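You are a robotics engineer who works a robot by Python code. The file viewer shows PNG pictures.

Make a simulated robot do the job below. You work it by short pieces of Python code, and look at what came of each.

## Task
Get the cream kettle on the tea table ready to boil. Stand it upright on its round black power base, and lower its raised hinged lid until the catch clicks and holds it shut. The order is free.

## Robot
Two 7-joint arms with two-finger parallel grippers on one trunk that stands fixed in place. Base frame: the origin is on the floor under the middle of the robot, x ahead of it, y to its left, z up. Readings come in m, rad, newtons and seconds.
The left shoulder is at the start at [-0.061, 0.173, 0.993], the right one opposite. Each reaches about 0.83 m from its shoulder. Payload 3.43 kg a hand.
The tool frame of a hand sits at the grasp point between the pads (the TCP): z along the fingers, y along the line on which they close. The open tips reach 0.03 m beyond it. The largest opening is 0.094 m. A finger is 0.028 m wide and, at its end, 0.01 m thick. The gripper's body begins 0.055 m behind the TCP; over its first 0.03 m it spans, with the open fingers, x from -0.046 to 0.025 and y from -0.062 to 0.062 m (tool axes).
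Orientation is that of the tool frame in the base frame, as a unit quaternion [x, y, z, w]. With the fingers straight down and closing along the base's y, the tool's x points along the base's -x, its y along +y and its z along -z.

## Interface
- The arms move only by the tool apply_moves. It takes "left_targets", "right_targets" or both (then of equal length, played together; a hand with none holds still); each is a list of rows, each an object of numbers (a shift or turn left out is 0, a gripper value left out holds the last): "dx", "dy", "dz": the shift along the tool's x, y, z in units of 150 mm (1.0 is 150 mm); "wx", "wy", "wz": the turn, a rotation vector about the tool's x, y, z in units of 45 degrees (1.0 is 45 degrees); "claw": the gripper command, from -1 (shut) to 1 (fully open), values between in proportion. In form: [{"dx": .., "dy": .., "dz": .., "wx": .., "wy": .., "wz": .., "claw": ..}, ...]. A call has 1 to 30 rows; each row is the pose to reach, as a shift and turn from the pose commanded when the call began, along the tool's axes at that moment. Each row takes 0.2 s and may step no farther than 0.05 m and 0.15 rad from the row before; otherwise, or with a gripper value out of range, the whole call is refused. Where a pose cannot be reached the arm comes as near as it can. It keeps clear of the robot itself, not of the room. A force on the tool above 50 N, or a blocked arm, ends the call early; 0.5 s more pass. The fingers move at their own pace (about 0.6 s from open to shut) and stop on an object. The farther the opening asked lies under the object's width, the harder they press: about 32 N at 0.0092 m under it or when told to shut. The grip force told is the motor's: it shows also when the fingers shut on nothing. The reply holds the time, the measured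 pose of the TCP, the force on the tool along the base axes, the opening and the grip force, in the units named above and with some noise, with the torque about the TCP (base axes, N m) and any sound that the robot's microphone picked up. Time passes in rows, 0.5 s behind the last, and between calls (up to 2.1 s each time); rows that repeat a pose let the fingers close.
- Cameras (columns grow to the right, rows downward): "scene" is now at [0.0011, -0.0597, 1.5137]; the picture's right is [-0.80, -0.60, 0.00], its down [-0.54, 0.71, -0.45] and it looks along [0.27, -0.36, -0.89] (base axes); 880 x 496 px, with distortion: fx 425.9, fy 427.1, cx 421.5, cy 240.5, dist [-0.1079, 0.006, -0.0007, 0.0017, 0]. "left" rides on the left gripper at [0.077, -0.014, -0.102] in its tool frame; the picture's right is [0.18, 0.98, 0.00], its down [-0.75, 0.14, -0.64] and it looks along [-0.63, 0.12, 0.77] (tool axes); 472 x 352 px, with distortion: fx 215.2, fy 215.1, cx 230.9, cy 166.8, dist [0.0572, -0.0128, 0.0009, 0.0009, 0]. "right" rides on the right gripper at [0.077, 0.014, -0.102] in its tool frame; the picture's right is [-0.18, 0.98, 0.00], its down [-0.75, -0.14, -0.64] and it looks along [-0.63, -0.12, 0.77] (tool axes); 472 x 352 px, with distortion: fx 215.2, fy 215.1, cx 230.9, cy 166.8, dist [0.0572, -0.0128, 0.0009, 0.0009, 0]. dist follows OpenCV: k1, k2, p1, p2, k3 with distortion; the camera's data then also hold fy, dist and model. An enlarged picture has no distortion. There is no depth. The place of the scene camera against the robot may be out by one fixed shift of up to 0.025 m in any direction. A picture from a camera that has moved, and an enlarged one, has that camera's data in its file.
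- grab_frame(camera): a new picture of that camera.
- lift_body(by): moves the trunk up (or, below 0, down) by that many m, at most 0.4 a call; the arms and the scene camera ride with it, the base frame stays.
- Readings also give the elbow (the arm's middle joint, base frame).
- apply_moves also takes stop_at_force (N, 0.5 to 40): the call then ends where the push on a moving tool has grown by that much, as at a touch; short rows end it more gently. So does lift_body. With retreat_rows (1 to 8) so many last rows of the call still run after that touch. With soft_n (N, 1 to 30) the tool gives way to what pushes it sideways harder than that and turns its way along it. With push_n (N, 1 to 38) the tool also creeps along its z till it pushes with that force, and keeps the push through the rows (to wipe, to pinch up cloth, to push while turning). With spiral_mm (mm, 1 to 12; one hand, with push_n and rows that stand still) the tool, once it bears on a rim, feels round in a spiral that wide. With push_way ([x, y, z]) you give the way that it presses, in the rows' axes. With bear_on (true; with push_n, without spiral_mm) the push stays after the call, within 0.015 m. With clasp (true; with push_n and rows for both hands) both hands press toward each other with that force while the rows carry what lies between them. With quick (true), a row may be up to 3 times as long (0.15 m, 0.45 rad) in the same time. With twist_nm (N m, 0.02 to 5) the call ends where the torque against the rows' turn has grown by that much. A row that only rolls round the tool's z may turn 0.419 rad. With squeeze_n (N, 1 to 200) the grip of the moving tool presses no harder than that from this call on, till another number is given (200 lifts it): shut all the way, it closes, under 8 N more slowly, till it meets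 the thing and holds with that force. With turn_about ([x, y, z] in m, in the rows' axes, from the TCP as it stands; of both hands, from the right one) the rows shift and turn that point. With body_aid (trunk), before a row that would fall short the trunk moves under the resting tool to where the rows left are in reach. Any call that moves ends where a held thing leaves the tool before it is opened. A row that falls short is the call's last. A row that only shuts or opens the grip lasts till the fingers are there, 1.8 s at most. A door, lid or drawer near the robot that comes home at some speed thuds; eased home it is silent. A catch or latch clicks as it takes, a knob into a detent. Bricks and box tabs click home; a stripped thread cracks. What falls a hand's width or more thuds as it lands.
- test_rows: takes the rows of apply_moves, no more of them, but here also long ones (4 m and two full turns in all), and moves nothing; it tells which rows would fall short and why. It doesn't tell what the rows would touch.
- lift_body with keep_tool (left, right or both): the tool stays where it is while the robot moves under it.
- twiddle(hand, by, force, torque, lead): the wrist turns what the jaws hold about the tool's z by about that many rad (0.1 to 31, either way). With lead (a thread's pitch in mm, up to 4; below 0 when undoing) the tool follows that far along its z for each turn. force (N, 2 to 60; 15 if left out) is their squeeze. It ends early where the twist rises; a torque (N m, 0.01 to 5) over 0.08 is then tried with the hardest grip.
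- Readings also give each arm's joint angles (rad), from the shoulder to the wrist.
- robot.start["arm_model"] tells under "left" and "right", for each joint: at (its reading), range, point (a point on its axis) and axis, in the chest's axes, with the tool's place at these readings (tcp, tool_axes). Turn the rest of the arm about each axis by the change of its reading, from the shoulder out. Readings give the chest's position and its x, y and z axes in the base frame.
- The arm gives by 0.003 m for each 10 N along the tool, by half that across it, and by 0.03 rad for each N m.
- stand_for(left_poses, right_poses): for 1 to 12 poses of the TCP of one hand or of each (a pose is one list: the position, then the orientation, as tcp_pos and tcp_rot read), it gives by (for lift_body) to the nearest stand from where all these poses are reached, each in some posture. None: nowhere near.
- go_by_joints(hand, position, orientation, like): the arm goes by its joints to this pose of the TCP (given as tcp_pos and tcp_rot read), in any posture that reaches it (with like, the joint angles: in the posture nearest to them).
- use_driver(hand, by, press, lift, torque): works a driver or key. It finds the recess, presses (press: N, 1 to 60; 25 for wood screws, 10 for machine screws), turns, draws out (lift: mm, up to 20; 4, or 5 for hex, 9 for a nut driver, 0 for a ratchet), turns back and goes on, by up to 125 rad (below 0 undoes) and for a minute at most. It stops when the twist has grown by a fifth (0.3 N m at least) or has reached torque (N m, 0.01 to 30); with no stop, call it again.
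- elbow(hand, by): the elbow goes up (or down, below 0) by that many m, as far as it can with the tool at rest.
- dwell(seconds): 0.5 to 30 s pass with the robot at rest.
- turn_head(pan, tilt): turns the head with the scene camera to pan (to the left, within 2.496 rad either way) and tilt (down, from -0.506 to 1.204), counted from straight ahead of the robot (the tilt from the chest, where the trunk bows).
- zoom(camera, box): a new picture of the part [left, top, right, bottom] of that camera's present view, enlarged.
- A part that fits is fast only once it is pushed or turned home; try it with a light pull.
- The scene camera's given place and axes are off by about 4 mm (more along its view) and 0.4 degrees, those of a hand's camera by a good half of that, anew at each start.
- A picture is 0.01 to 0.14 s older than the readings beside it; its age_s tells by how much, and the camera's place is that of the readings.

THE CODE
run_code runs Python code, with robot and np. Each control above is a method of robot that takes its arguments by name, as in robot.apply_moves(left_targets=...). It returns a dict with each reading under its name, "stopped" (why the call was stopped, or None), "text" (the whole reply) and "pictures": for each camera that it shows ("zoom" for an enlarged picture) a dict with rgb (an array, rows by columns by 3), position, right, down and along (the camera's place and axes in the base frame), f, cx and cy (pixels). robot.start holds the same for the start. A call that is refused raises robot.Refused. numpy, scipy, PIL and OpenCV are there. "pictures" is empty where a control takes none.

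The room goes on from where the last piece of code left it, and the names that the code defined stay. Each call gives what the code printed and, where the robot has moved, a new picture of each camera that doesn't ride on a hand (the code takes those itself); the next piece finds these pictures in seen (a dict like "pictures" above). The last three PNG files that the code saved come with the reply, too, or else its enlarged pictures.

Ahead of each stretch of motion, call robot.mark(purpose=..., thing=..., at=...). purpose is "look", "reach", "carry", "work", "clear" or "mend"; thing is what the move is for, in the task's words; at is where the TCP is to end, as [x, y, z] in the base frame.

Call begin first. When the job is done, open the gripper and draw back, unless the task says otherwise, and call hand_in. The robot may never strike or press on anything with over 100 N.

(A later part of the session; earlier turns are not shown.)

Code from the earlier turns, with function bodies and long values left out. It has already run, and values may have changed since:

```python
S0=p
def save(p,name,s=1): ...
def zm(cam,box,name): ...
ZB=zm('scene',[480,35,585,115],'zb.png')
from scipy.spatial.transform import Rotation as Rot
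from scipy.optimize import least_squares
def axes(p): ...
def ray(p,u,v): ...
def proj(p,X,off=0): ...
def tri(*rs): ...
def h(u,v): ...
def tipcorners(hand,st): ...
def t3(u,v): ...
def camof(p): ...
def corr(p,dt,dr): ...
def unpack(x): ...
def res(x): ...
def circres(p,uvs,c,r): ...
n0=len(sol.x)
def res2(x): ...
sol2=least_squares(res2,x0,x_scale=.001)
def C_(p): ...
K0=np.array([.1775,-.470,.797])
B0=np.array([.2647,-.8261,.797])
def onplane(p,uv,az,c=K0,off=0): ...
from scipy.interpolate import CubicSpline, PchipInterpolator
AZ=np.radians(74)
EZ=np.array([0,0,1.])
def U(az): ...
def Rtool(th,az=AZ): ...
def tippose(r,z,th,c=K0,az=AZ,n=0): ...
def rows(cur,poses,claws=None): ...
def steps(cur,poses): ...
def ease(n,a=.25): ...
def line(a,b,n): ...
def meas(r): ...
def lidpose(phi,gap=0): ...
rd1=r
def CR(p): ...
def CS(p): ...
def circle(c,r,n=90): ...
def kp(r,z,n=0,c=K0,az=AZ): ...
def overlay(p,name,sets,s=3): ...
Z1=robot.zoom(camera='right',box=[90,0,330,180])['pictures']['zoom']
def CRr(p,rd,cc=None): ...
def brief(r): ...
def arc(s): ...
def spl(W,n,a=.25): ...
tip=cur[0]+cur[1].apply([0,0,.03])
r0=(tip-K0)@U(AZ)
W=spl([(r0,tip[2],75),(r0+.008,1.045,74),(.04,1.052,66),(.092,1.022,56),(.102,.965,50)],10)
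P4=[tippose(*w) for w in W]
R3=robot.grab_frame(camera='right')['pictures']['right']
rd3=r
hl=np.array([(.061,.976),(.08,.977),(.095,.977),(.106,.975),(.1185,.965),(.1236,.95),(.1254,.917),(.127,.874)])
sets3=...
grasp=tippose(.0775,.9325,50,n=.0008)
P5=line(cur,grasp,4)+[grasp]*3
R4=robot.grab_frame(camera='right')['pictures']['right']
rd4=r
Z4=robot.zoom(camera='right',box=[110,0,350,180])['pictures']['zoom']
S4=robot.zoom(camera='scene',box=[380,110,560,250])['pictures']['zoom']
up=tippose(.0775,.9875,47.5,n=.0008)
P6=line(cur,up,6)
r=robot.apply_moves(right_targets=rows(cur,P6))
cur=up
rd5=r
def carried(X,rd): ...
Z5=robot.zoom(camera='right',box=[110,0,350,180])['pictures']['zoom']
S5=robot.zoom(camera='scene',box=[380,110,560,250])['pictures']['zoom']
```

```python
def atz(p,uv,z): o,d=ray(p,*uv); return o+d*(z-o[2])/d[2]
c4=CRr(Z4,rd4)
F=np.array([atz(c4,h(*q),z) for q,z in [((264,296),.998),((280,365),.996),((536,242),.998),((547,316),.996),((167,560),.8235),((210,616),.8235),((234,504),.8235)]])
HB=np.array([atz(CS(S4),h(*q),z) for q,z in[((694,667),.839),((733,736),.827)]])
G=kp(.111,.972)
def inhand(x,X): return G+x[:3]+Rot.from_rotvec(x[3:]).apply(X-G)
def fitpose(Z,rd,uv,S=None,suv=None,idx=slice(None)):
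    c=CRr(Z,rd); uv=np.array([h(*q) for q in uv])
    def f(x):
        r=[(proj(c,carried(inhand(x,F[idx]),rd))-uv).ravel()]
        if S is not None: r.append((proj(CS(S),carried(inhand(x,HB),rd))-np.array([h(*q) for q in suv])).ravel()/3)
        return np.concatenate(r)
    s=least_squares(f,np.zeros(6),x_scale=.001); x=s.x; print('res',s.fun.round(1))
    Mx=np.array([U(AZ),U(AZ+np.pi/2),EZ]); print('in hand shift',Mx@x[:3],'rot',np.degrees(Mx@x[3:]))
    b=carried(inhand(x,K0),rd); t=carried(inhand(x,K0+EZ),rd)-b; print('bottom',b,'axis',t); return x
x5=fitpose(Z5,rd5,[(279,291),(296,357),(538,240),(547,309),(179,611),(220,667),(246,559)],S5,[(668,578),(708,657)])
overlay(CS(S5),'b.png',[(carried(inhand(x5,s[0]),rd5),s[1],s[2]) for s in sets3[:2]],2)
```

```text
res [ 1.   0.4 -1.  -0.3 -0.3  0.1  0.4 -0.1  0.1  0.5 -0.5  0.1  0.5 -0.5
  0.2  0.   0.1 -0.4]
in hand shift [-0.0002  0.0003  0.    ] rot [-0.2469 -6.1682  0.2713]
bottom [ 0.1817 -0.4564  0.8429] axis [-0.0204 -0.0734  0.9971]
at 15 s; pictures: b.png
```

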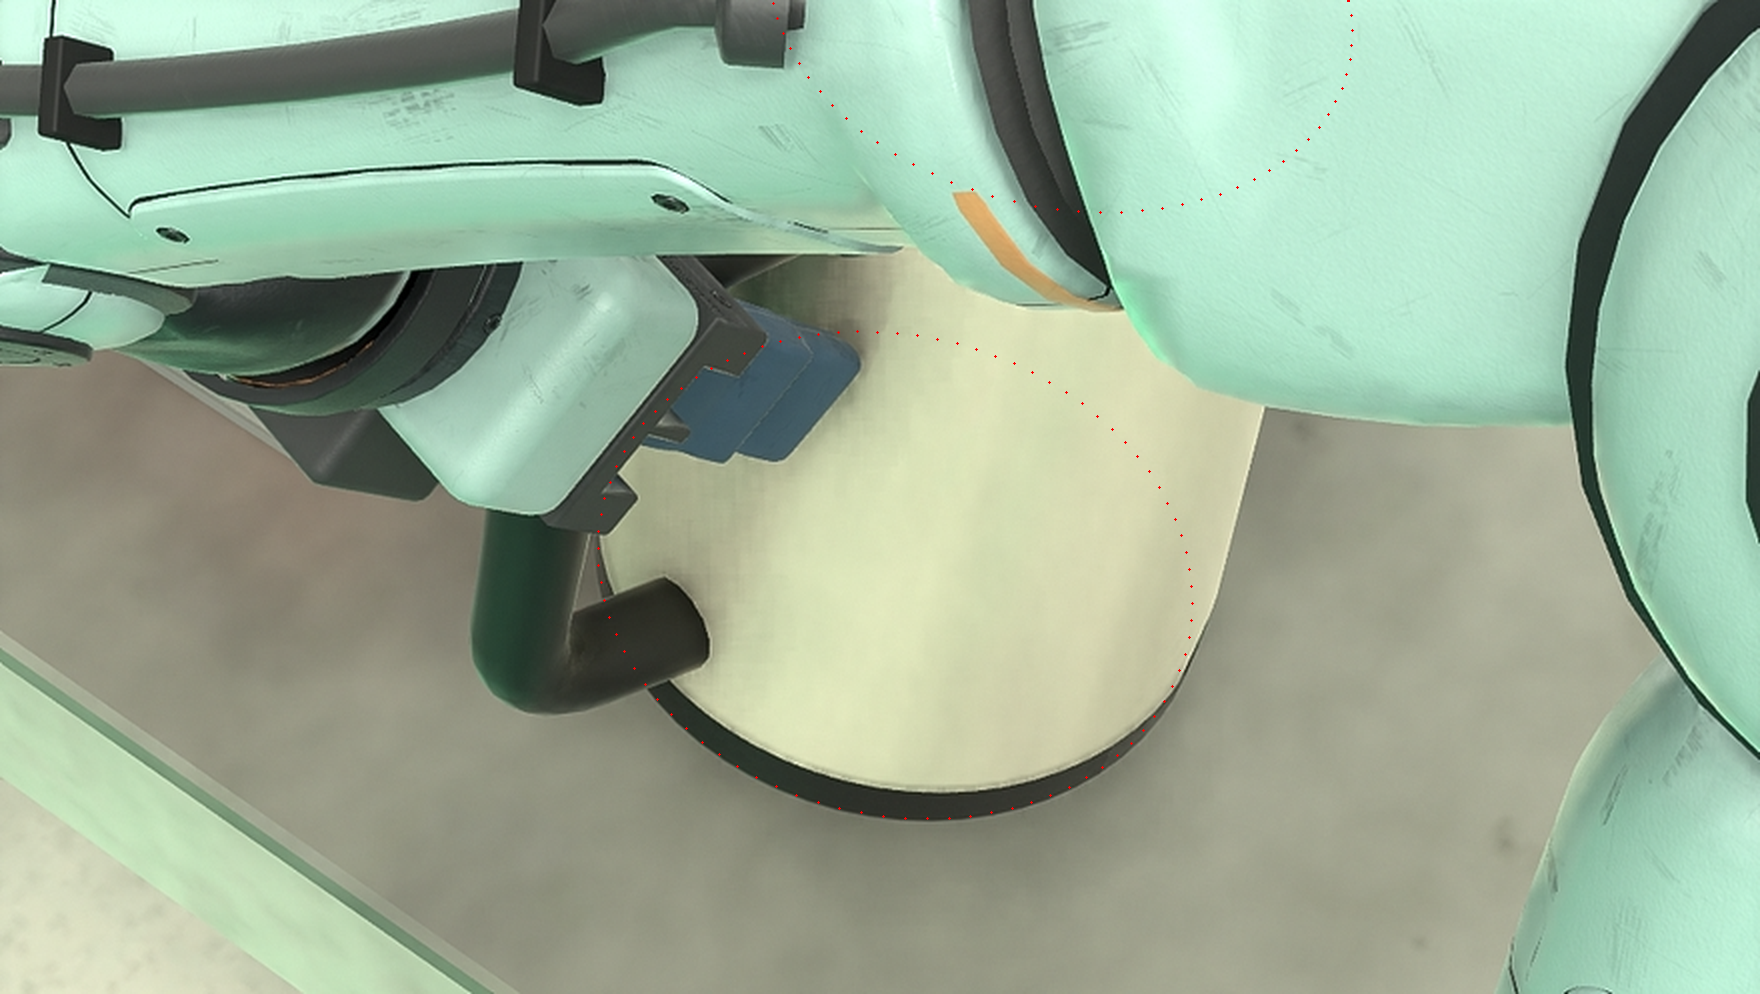

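```python
def aim(x,rd,cur,target,yaw=0):
    b=carried(inhand(x,K0),rd); t=carried(inhand(x,K0+EZ),rd)-b
    ax=np.cross(t,EZ); D=Rot.from_rotvec(EZ*np.radians(yaw))*Rot.from_rotvec(ax/np.linalg.norm(ax)*np.arcsin(np.linalg.norm(ax)))
    return np.array(target)+D.apply(cur[0]-b),D*cur[1]
over=aim(x5,rd5,cur,[B0[0],B0[1]+.001,.832],16); print(over[0],over[1].apply([0,0,1]))
n=18;P7=line(cur,over,n); e=ease(n)
P7=[(p+np.array([-.012,0,.012])*np.sin(np.pi*t),R) for (p,R),t in zip(P7,e)]
print(steps(cur,P7)); t=robot.test_rows(right_targets=rows(cur,P7))['text']; print(t)
if t.startswith('every'):
    robot.mark(purpose='carry',thing='cream kettle',at=(over[0]-[0,0,.026]).tolist())
    r=robot.apply_moves(right_targets=rows(cur,P7)); brief(r); cur=over; rd6=r
    R6=robot.grab_frame(camera='right')['pictures']['right']
    bs=[(circle(B0,.092),'red',1),(circle([*B0[:2],.8154],.0915),'yellow',1),(circle([*B0[:2],.8092],.0804),'cyan',1)]
    Z6=robot.zoom(camera='right',box=[110,0,350,180])['pictures']['zoom']; save(Z6,'a.png',2)
    overlay(CRr(R6,rd6),'r.png',bs)
    S6=robot.zoom(camera='scene',box=[440,0,620,130])['pictures']['zoom']; overlay(CS(S6),'b.png',bs+[(carried(inhand(x5,s[0]),r),'lime',s[2]) for s in sets3[:2]],2)
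```

```text
[ 0.2635 -0.7291  0.9919] [ 0.0004 -0.7298 -0.6837]
(np.float64(0.02716238336579948), 0.02143813152826253)
every row is in reach
clock: 20.4
right_tcp_pos: [0.2631, -0.7279, 0.9894]
right_tcp_rot: [-0.648, 0.649, -0.282, -0.281]
right_ft_force: [-0.4, -0.5, -13.6]
right_wrist_torque: [1.07, 0.05, 0.0]
right_finger_gap: 0.0283
right_finger_force: 31.9
right_joint angles: [0.822, 0.323, 0.017, 1.307, -1.035, 0.717, -1.801]
right_elbow: [0.0675, -0.3712, 1.2183]
right joints allow a turn about the tool's z of: [6.109, -1.222]
chest position: [-0.091, -0.0008, 0.9978]
at 20 s; pictures: scene, a.png, r.png, b.png
```

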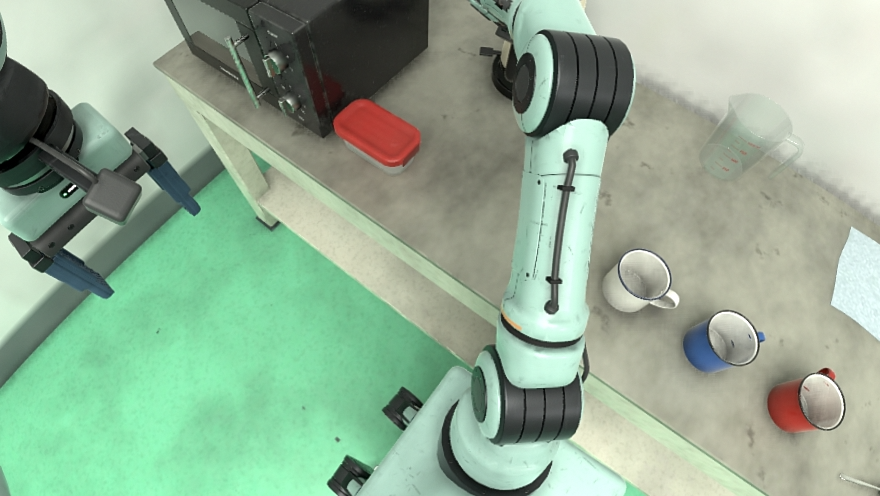

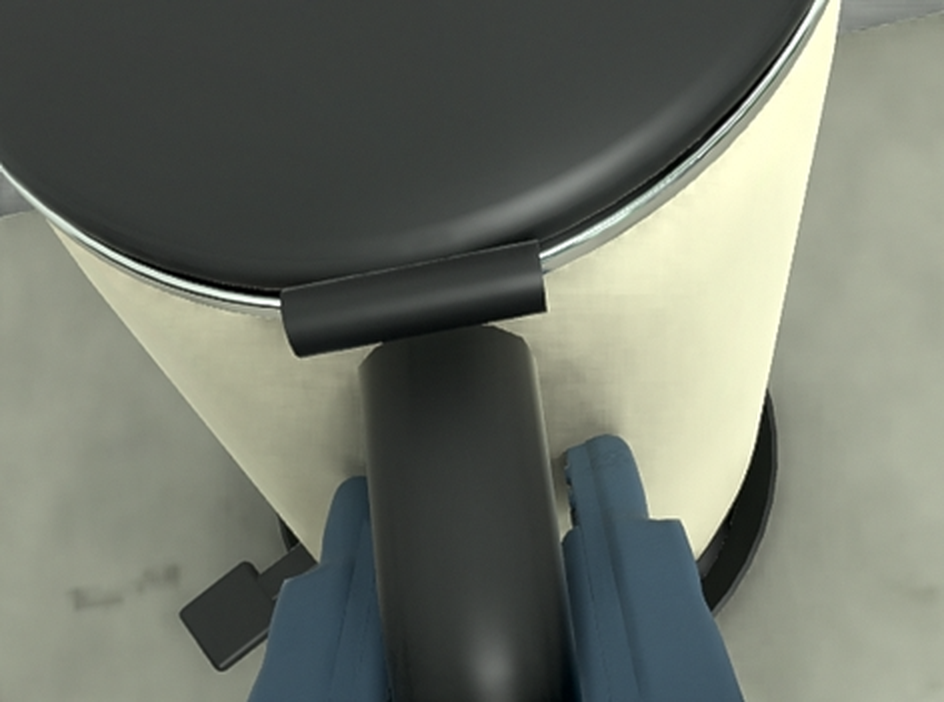

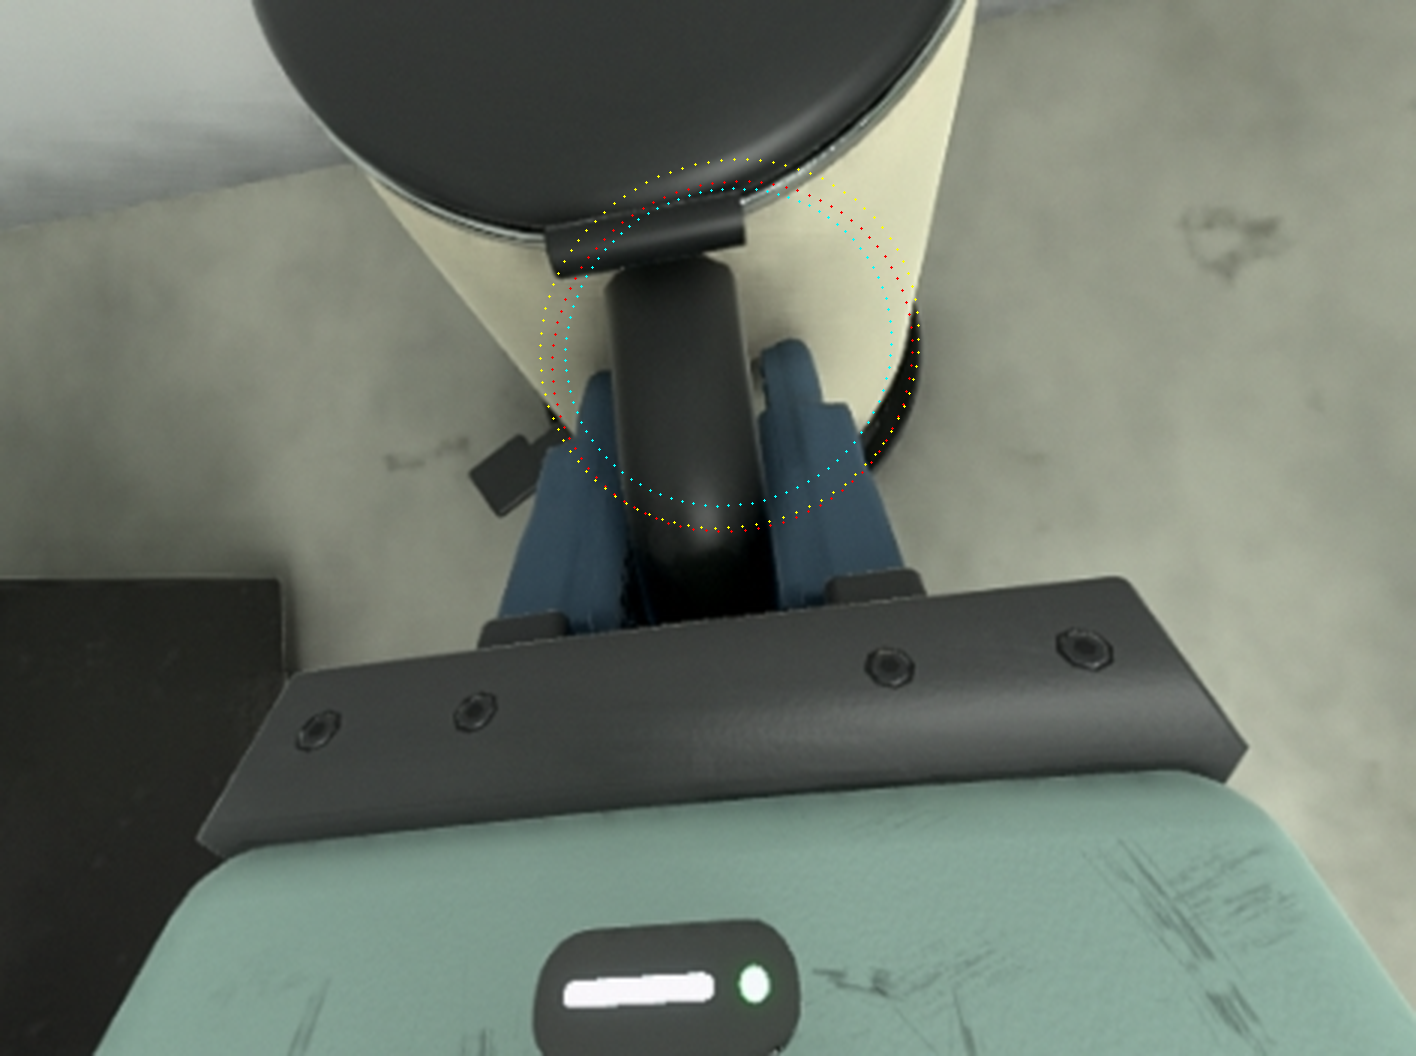

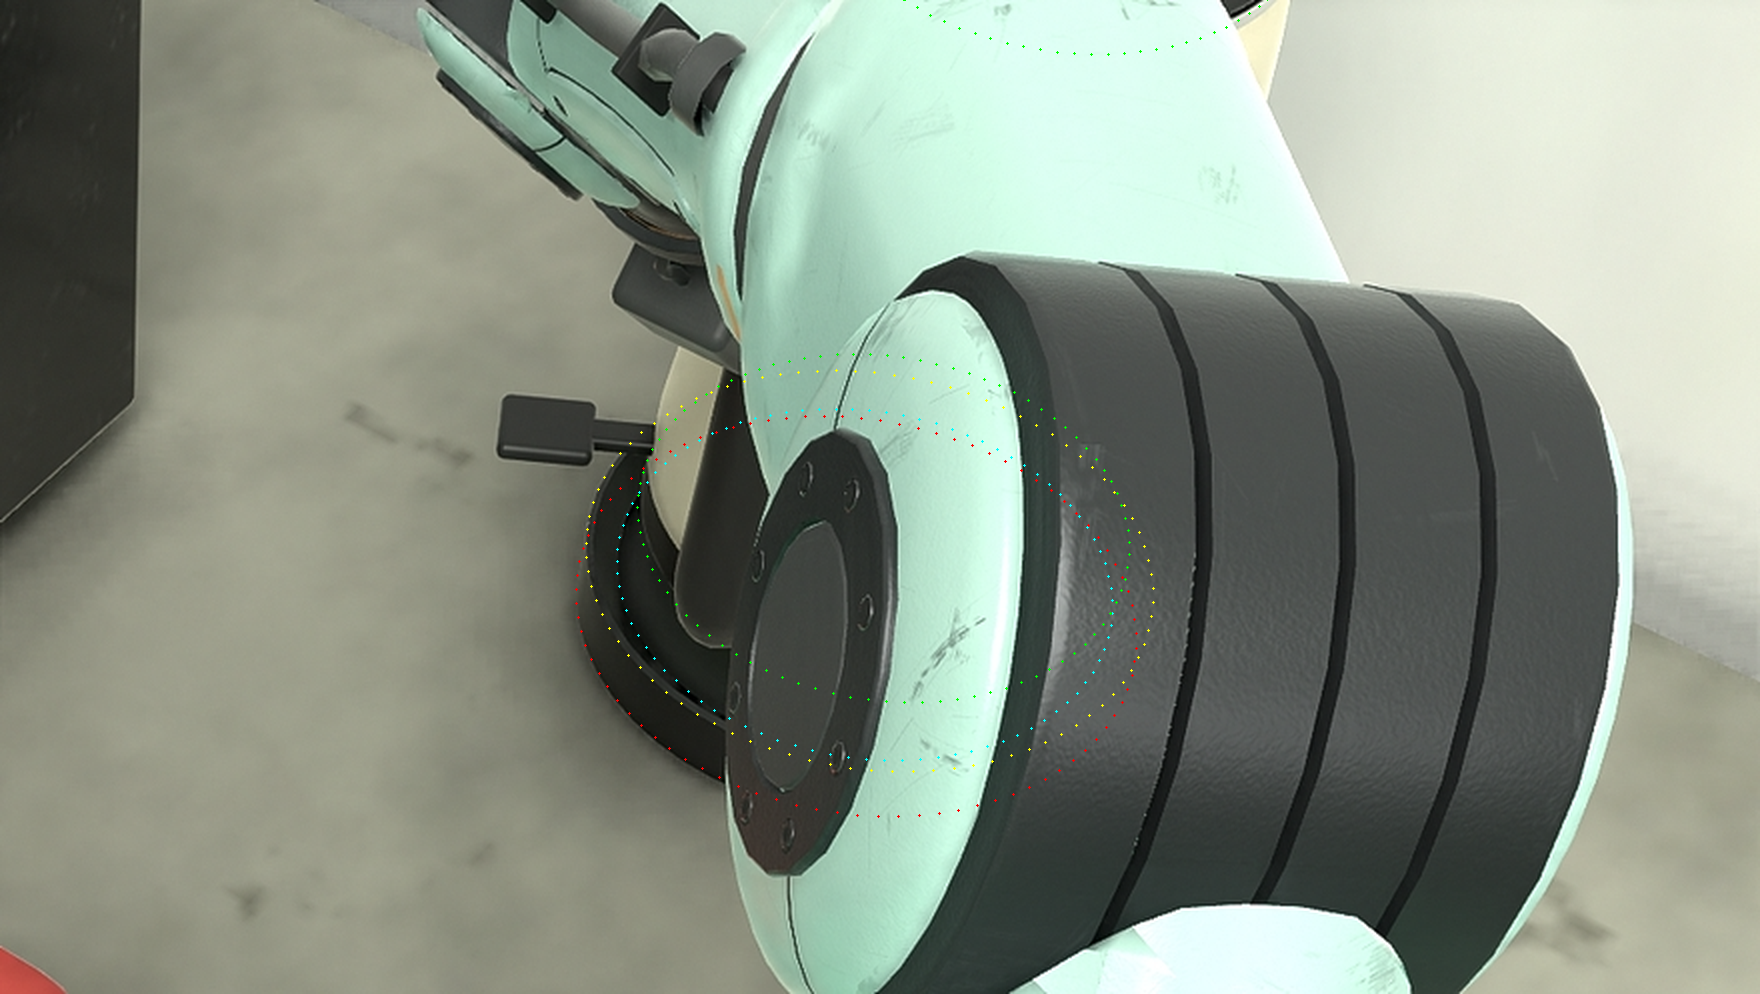

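```python
x6=fitpose(Z6,rd6,[(281,291),(298,357),(538,240),(547,309),(179,615),(220,671),(246,561)])
c6=CRr(Z6,rd6); uv=[h(*q) for q in[(769,392),(776,425),(778,460),(774,500),(760,545),(740,582),(715,612),(279,517),(283,537),(289,548)]]
for free in(0,1):
    s=least_squares(lambda q:circres(c6,uv,np.r_[q[:2],.8154],.0915+free*q[2]),[*B0[:2],0],x_scale=.001); print(s.x,s.fun.round(4))
sw=carried(inhand(x6,F[4:7]),rd6); print(proj(CS(S6),sw)*2+.5)
```

```text
res [ 0.9  0.7 -1.1 -0.3 -0.3  0.1  0.5 -0.4  0.   0.2 -0.5 -0.4  0.4  0.1]
in hand shift [-0.0004  0.0006 -0.0004] rot [-0.3681 -6.4261  0.5383]
bottom [ 0.2648 -0.8258  0.8305] axis [-0.0033  0.0074  1.    ]
[ 0.2645 -0.8185  0.    ] [-0.0002  0.0001  0.0003  0.0005  0.0004  0.0001 -0.0007  0.0003  0.0006
 -0.0003]
[ 0.2645 -0.8189  0.0002] [-0.0004 -0.0001  0.0001  0.0004  0.0004  0.0002 -0.0006  0.0001  0.0004
 -0.0005]
[[496.4113 401.5013]
 [493.0683 452.3402]
 [586.6066 409.3307]]
at 20 s; pictures: none, as the robot has not moved
```

```python
ZA=robot.zoom(camera='right',box=[80,110,220,230])['pictures']['zoom']; save(ZA,'a.png',3)
ZC=robot.zoom(camera='right',box=[260,85,340,165])['pictures']['zoom']; save(ZC,'r.png',3)
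SB=robot.zoom(camera='scene',box=[420,25,525,105])['pictures']['zoom']; save(SB,'b.png',2)
print(SB['position'],axes(SB),S0['position'],axes(S0))
```

```text
[ 0.0016 -0.0615  1.5138] [[-0.7986 -0.6018 -0.0004]
 [-0.5372  0.7132 -0.4503]
 [ 0.2713 -0.3594 -0.8929]] [ 0.0011 -0.0597  1.5137] [[-0.7987 -0.6017  0.    ]
 [-0.5369  0.7127 -0.4514]
 [ 0.2716 -0.3605 -0.8923]]
at 20 s; pictures: a.png, r.png, b.png
```

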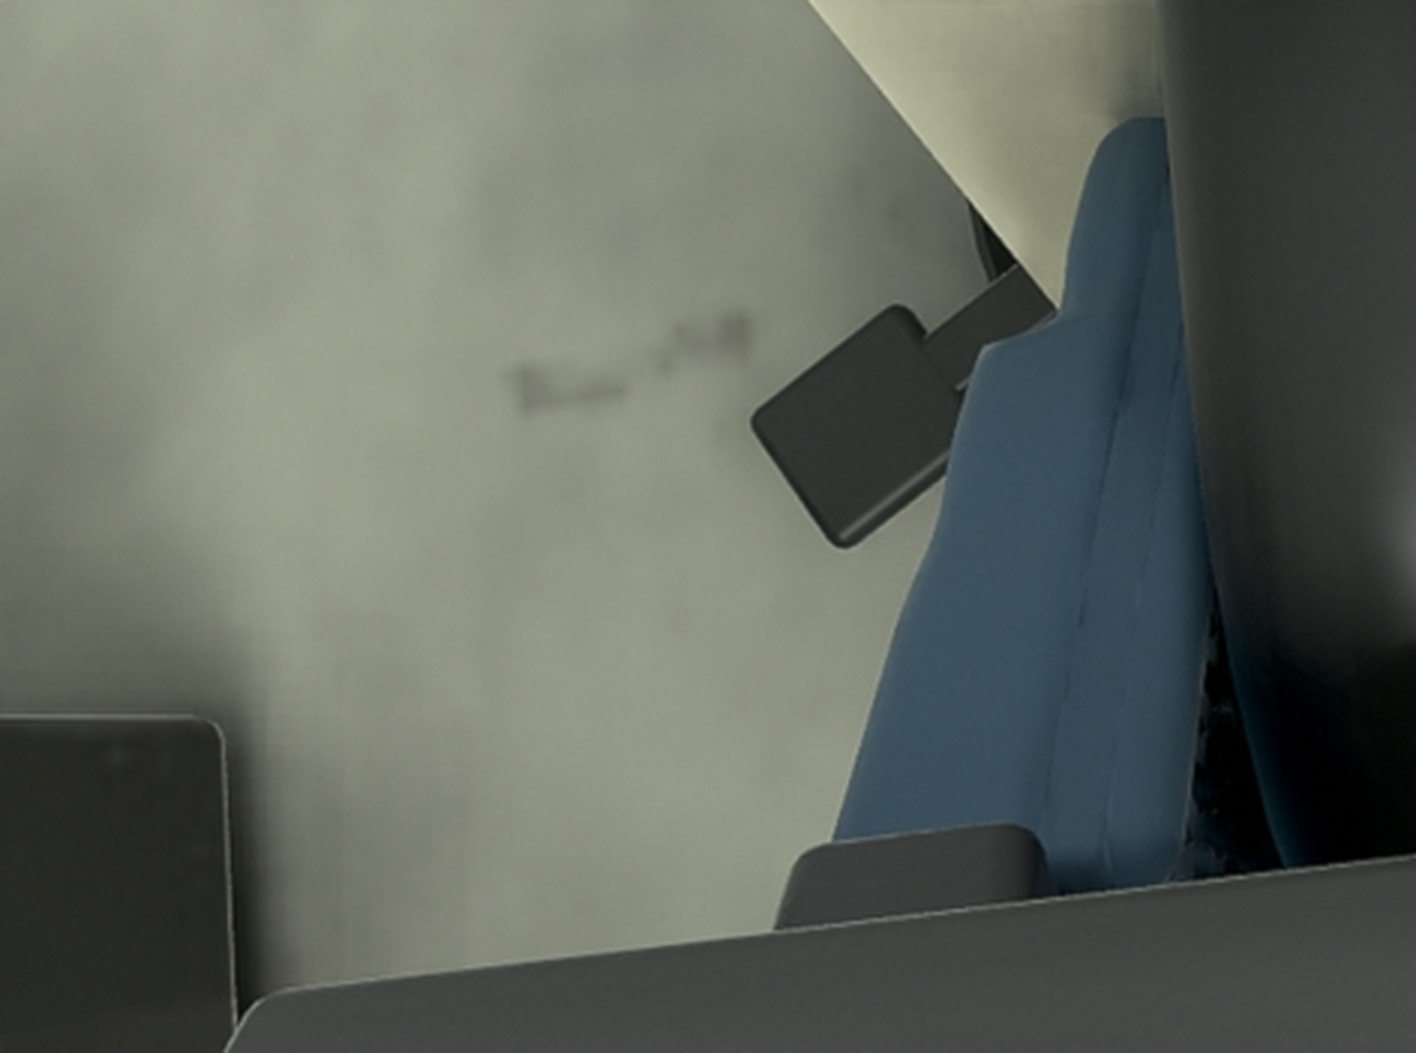

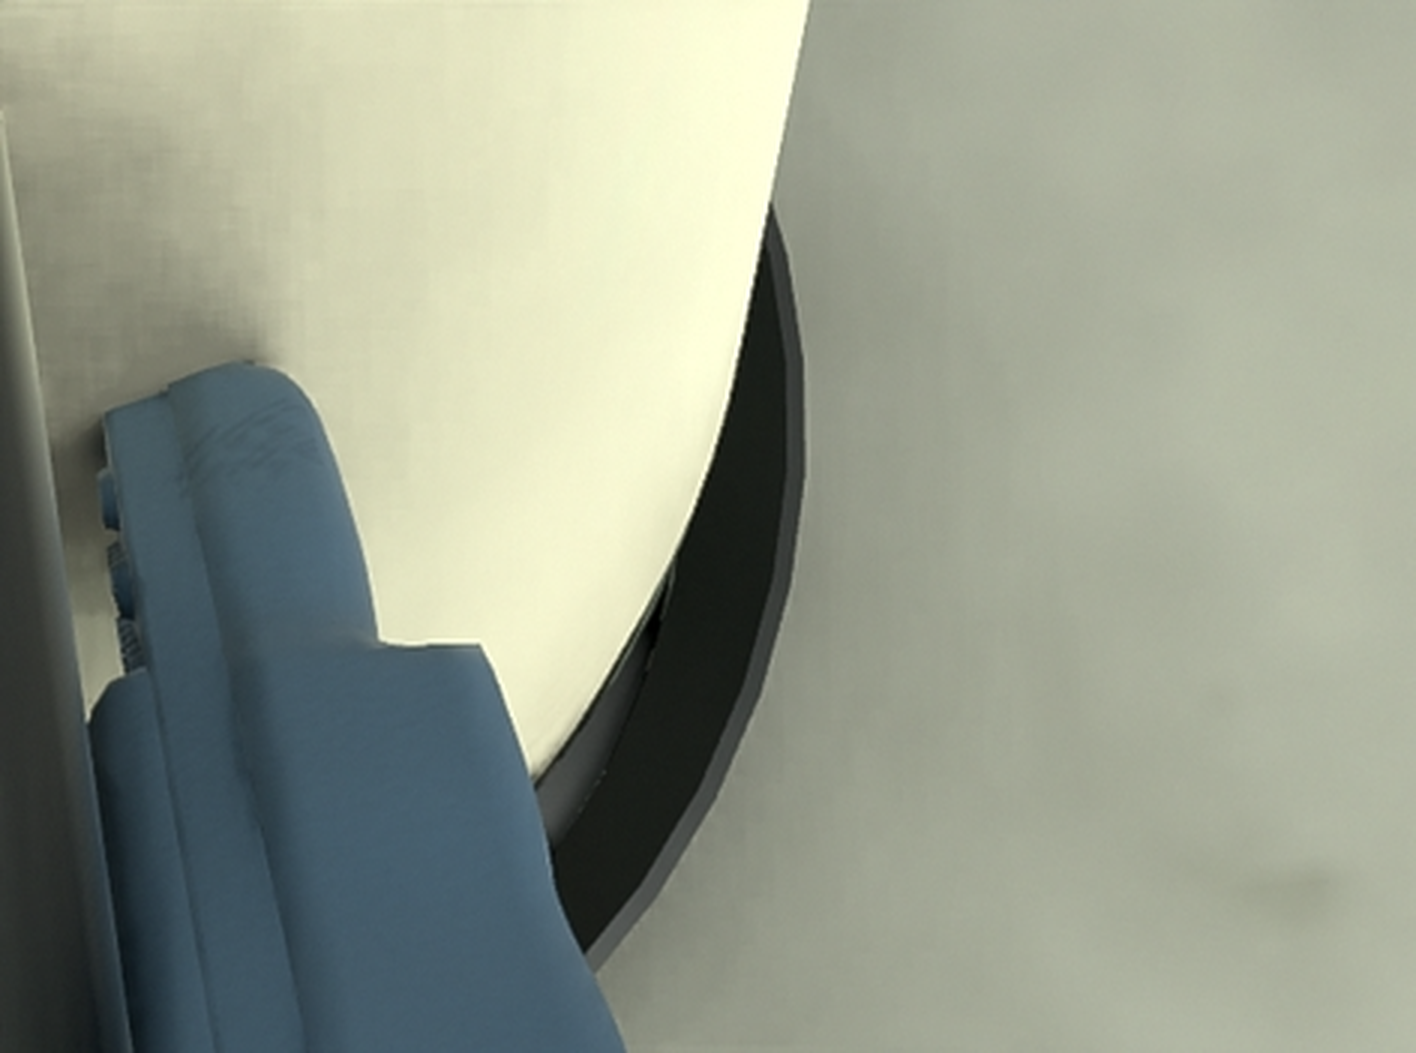

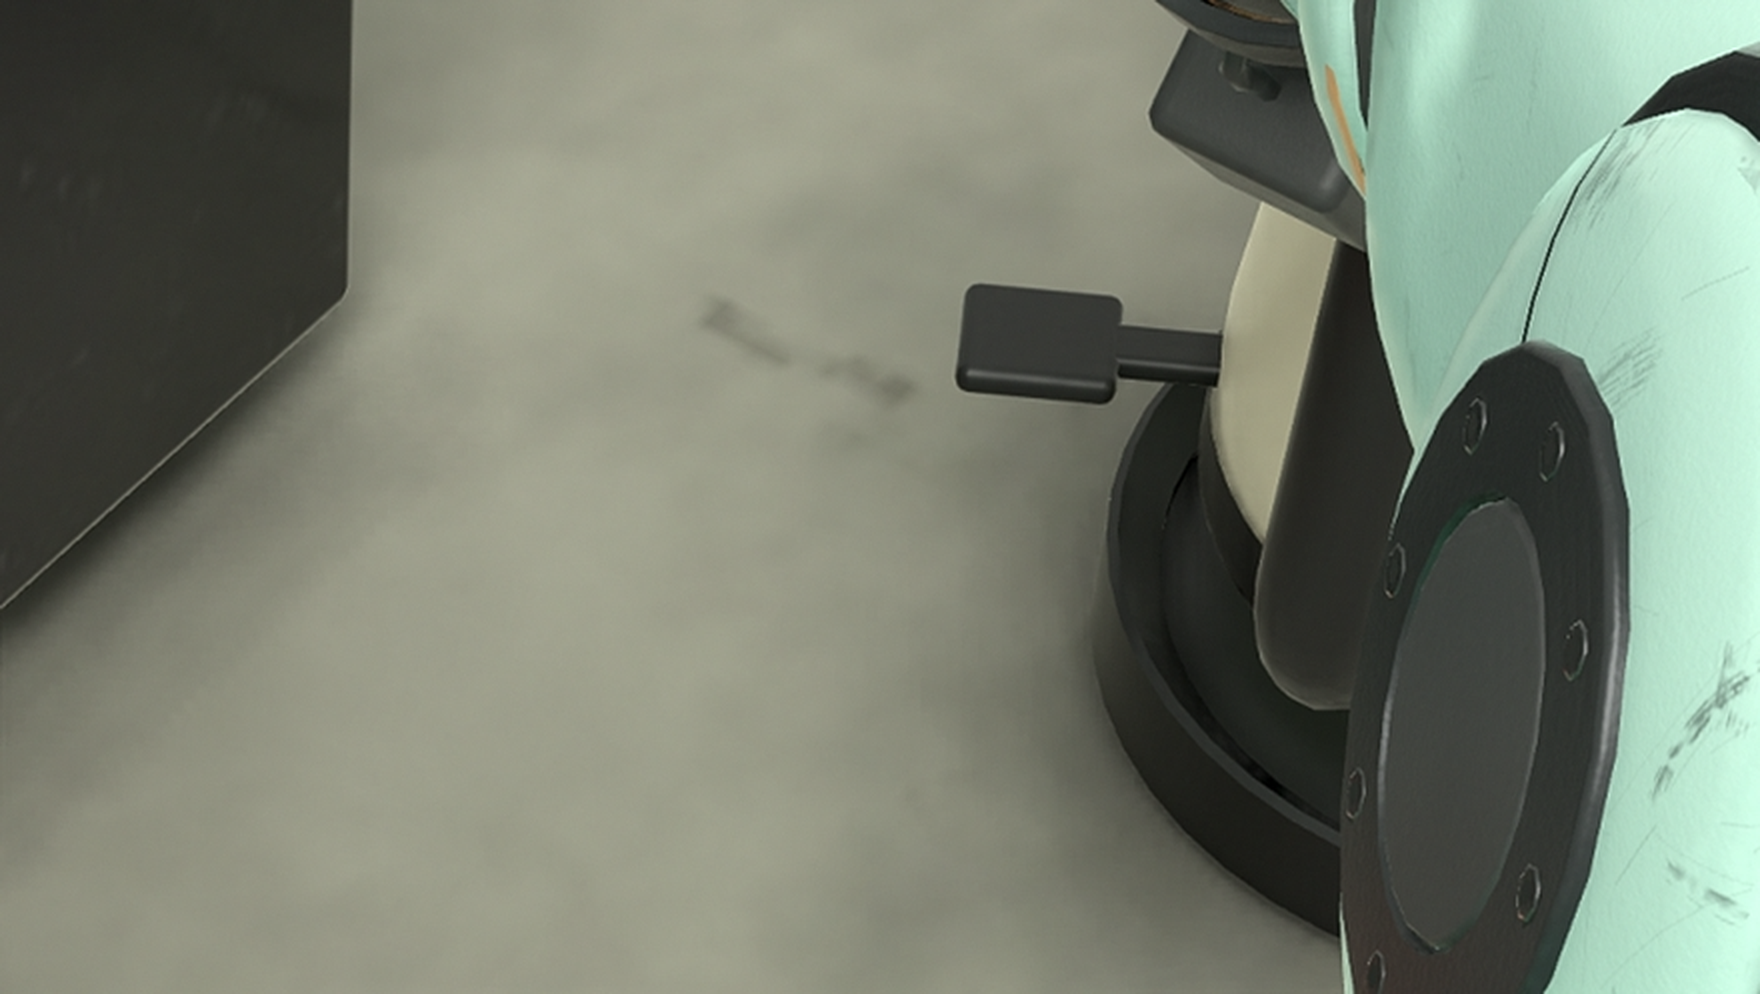

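```python
cA,cC,cS=CRr(ZA,rd6),CRr(ZC,rd6),CS(SB)
for a,b in (((528,388),(718,315)),((738,335),(897,388)),((615,388),(783,357))):
    print(atz(cA,t3(*a),.797),atz(cS,h(*b),.797),tri(ray(cA,*t3(*a)),ray(cS,*h(*b))))
for a,b,m in (((752,421),(969,287),sw[0]),((843,547),(958,380),sw[1]),((898,305),(1120,299),sw[2])):
    print('switch',tri(ray(cA,*t3(*a)),ray(cS,*h(*b))),m)
uC=[t3(*q) for q in[(772,205),(790,262),(803,365),(806,470),(793,585),(763,695),(716,800),(655,903),(598,972)]]; uA=[t3(*q) for q in[(968,200),(975,240),(988,281)]]
for z in(.8154,.819):
    s=least_squares(lambda q:np.r_[circres(cC,uC,np.r_[q[:2],z],q[2]),circres(cA,uA,np.r_[q[:2],z],q[2])],[*B0[:2],.09],x_scale=.001); print(z,s.x,s.fun.round(4))
# kettle foot silhouette against model
cb=carried(inhand(x6,K0+[0,0,.012]),rd6); print(cb,circres(cC,[t3(*q) for q in[(690,520),(655,605),(600,695),(540,777)]],cb,0))
print(circres(CRr(Z1,rd1),[t3(*q) for q in[(1148,660),(1125,745),(1080,805),(1000,853),(745,812)]],K0+[0,0,.012],0))
```

```text
[ 0.4504 -0.7955  0.797 ] [ 0.4491 -0.8012  0.797 ] (array([ 0.4449, -0.7933,  0.8046]), [0.0006, 0.0006])
[ 0.4086 -0.7992  0.797 ] [ 0.4079 -0.8059  0.797 ] (array([ 0.4036, -0.7968,  0.8056]), [0.0007, 0.0007])
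[ 0.4332 -0.7929  0.797 ] [ 0.4315 -0.7992  0.797 ] (array([ 0.4274, -0.7907,  0.8053]), [0.0009, 0.0009])
switch (array([ 0.3755, -0.7684,  0.8603]), [0.0004, 0.0004]) [ 0.3779 -0.7686  0.857 ]
switch (array([ 0.3642, -0.7484,  0.8583]), [0.0003, 0.0003]) [ 0.3659 -0.7489  0.8568]
switch (array([ 0.3512, -0.782 ,  0.8612]), [0.0007, 0.0007]) [ 0.3534 -0.783   0.857 ]
0.8154 [ 0.2647 -0.8178  0.0919] [-0.0002  0.0001 -0.0001  0.      0.0002  0.0001 -0.0001  0.     -0.0002
 -0.0001  0.0001 -0.    ]
0.819 [ 0.2645 -0.8165  0.0908] [-0.0002  0.0001 -0.0001  0.      0.0002  0.0001 -0.0001  0.     -0.0002
 -0.0001  0.0001 -0.    ]
[ 0.2647 -0.8257  0.8425] [0.0813 0.0815 0.0813 0.0815]
[0.0787 0.0803 0.0805 0.0791 0.0785]
at 20 s; pictures: none, as the robot has not moved
```

```python
D=[(.004,-.002),(.0075,-.005),(.008,-.009),(.008,-.013),(.008,-.016),(.008,-.019),(.008,-.0215),(.008,-.024),(.008,-.0265),(.008,-.029),(.008,-.031)]
P8=[(cur[0]+[0,a,b],cur[1]) for a,b in D]
robot.mark(purpose='carry',thing='cream kettle',at=(cur[0]+[0,.008,-.024]).tolist())
r=robot.apply_moves(right_targets=rows(cur,P8),stop_at_force=11); brief(r); print(r['stopped']); rd7=r
cur=P8[-1] if r['stopped'] is None else meas(r)
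print(carried(inhand(x6,K0),r))
Z7=robot.zoom(camera='right',box=[110,0,350,180])['pictures']['zoom']; save(Z7,'a.png',2)
SB7=robot.zoom(camera='scene',box=[420,25,525,105])['pictures']['zoom']; save(SB7,'b.png',2)
```

```text
clock: 22.9
right_tcp_pos: [0.2644, -0.7186, 0.972]
right_tcp_rot: [-0.646, 0.646, -0.287, -0.286]
right_ft_force: [1.4, -1.8, -5.8]
right_wrist_torque: [0.59, -0.13, 0.07]
right_finger_gap: 0.0283
right_finger_force: 32.2
right_joint angles: [0.785, 0.321, -0.017, 1.388, -1.129, 0.677, -1.677]
right_elbow: [0.0694, -0.3673, 1.2191]
right joints allow a turn about the tool's z of: [6.109, -1.222]
chest position: [-0.0904, 0.0006, 0.9978]
stopped in row 10 (right hand): the force on the tool changed by as much as was asked; the commanded pose now lies on the row's line, as far along as the tool got
stopped in row 10 (right hand): the force on the tool changed by as much as was asked; the commanded pose now lies on the row's line, as far along as the tool got
[ 0.2661 -0.819   0.8147]
at 23 s; pictures: scene, a.png, b.png
```

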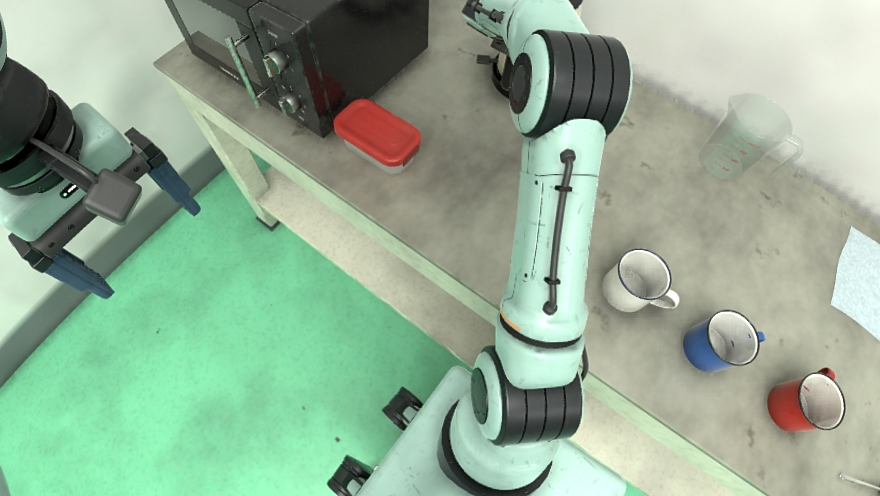

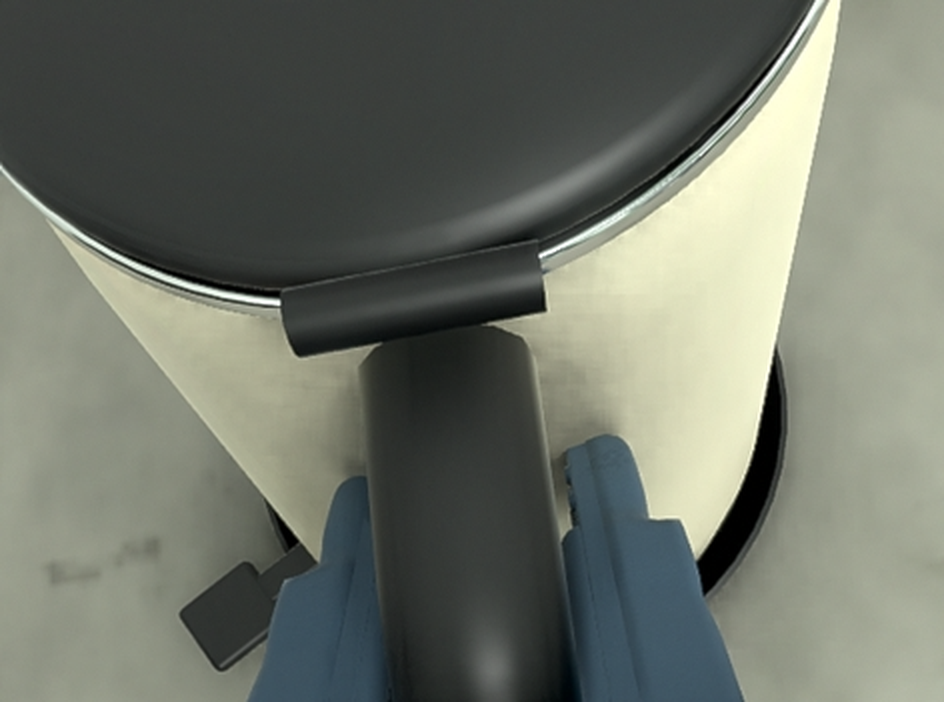

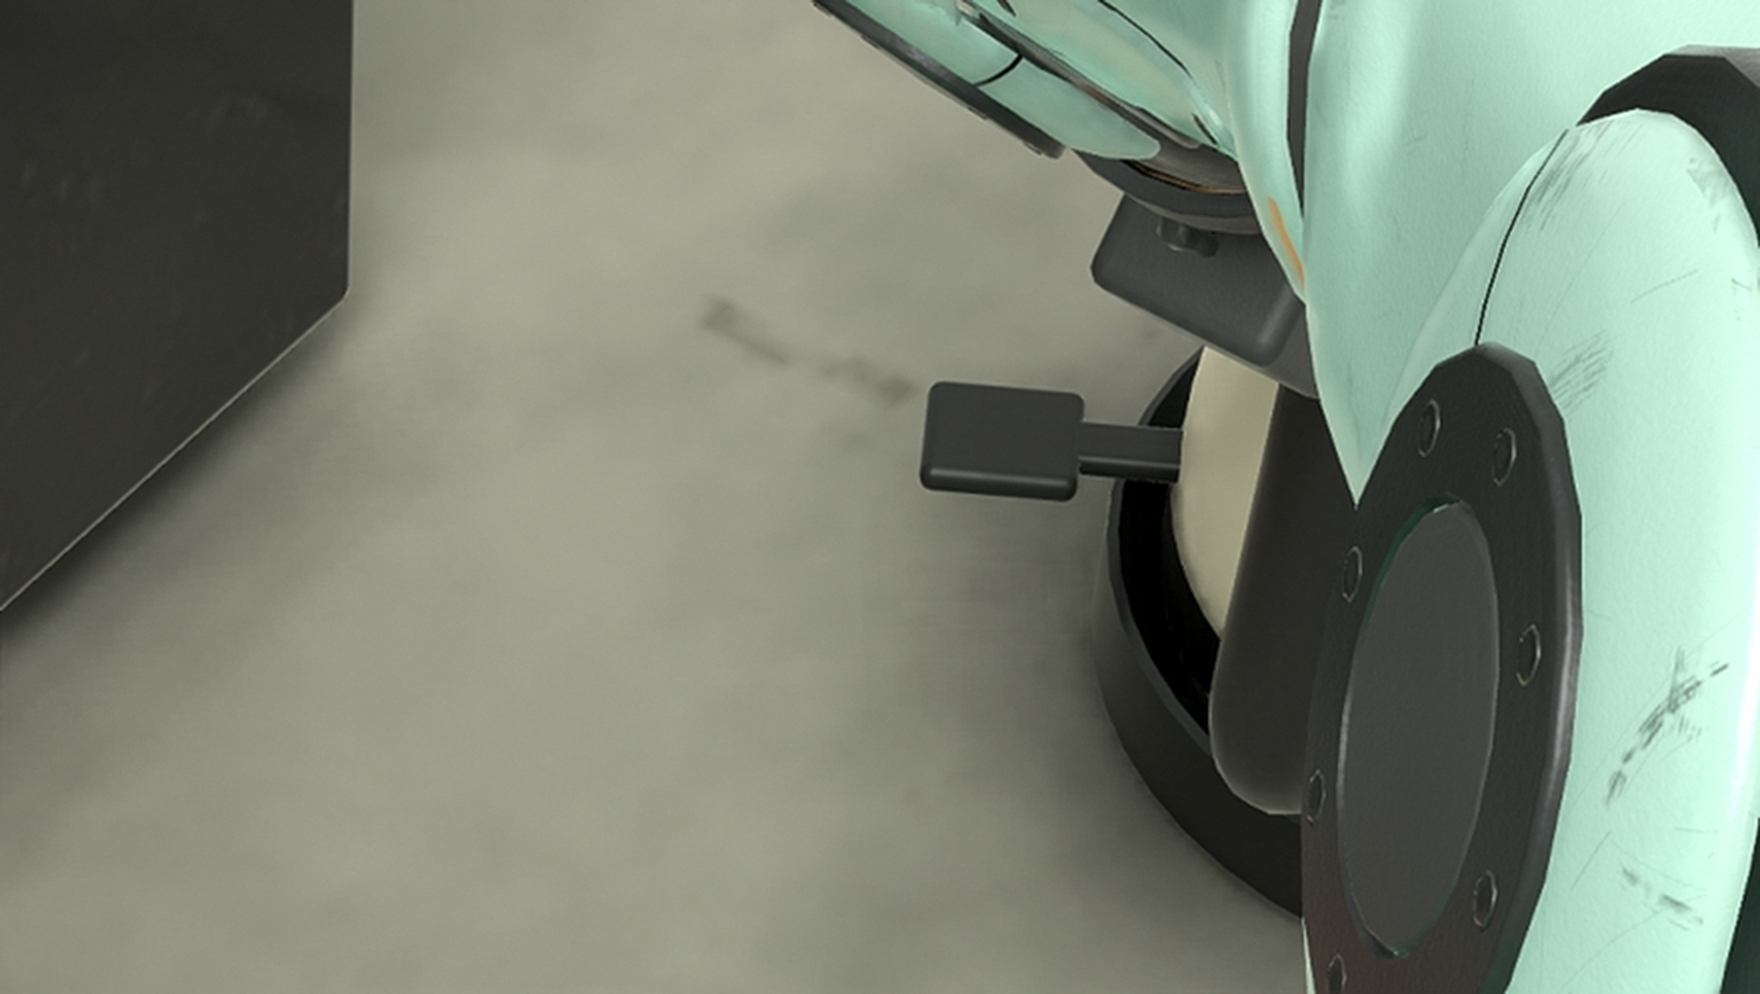

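```python
c7=CRr(Z7,rd7); uv=[h(*q) for q in[(778,348),(785,385),(788,420),(784,465),(772,510),(745,558),(708,598),(265,499),(272,528),(283,553)]]
for z in(.8154,.819,.822):
    s=least_squares(lambda q:circres(c7,uv,np.r_[q[:2],z],q[2]),[*B0[:2],.09],x_scale=.001); print(z,s.x,s.fun.round(4))
b=carried(inhand(x6,K0),rd7); print(b,carried(inhand(x6,K0+EZ),rd7)-b)
def gam(p,name,s,g=.45):
    q=dict(p); q['rgb']=(255*(p['rgb']/255.)**g).astype(np.uint8); save(q,name,s)
ZC7=robot.zoom(camera='right',box=[260,85,340,165])['pictures']['zoom']; gam(ZC7,'r.png',2)
SC7=robot.zoom(camera='scene',box=[470,45,525,100])['pictures']['zoom']; gam(SC7,'b.png',2)
gam(ZB,'a.png',2)
```

```text
0.8154 [ 0.2653 -0.819   0.0924] [-0.0001 -0.0003  0.      0.0003  0.0007  0.0002 -0.0009 -0.0005  0.0002
  0.0003]
0.819 [ 0.2651 -0.8175  0.0912] [-0.0001 -0.0003  0.      0.0003  0.0007  0.0002 -0.0009 -0.0005  0.0002
  0.0003]
0.822 [ 0.265  -0.8162  0.0902] [-0.0001 -0.0003  0.      0.0003  0.0007  0.0002 -0.0009 -0.0005  0.0002
  0.0003]
[ 0.2661 -0.819   0.8147] [-0.0027  0.0232  0.9997]
at 23 s; pictures: r.png, b.png, a.png
```

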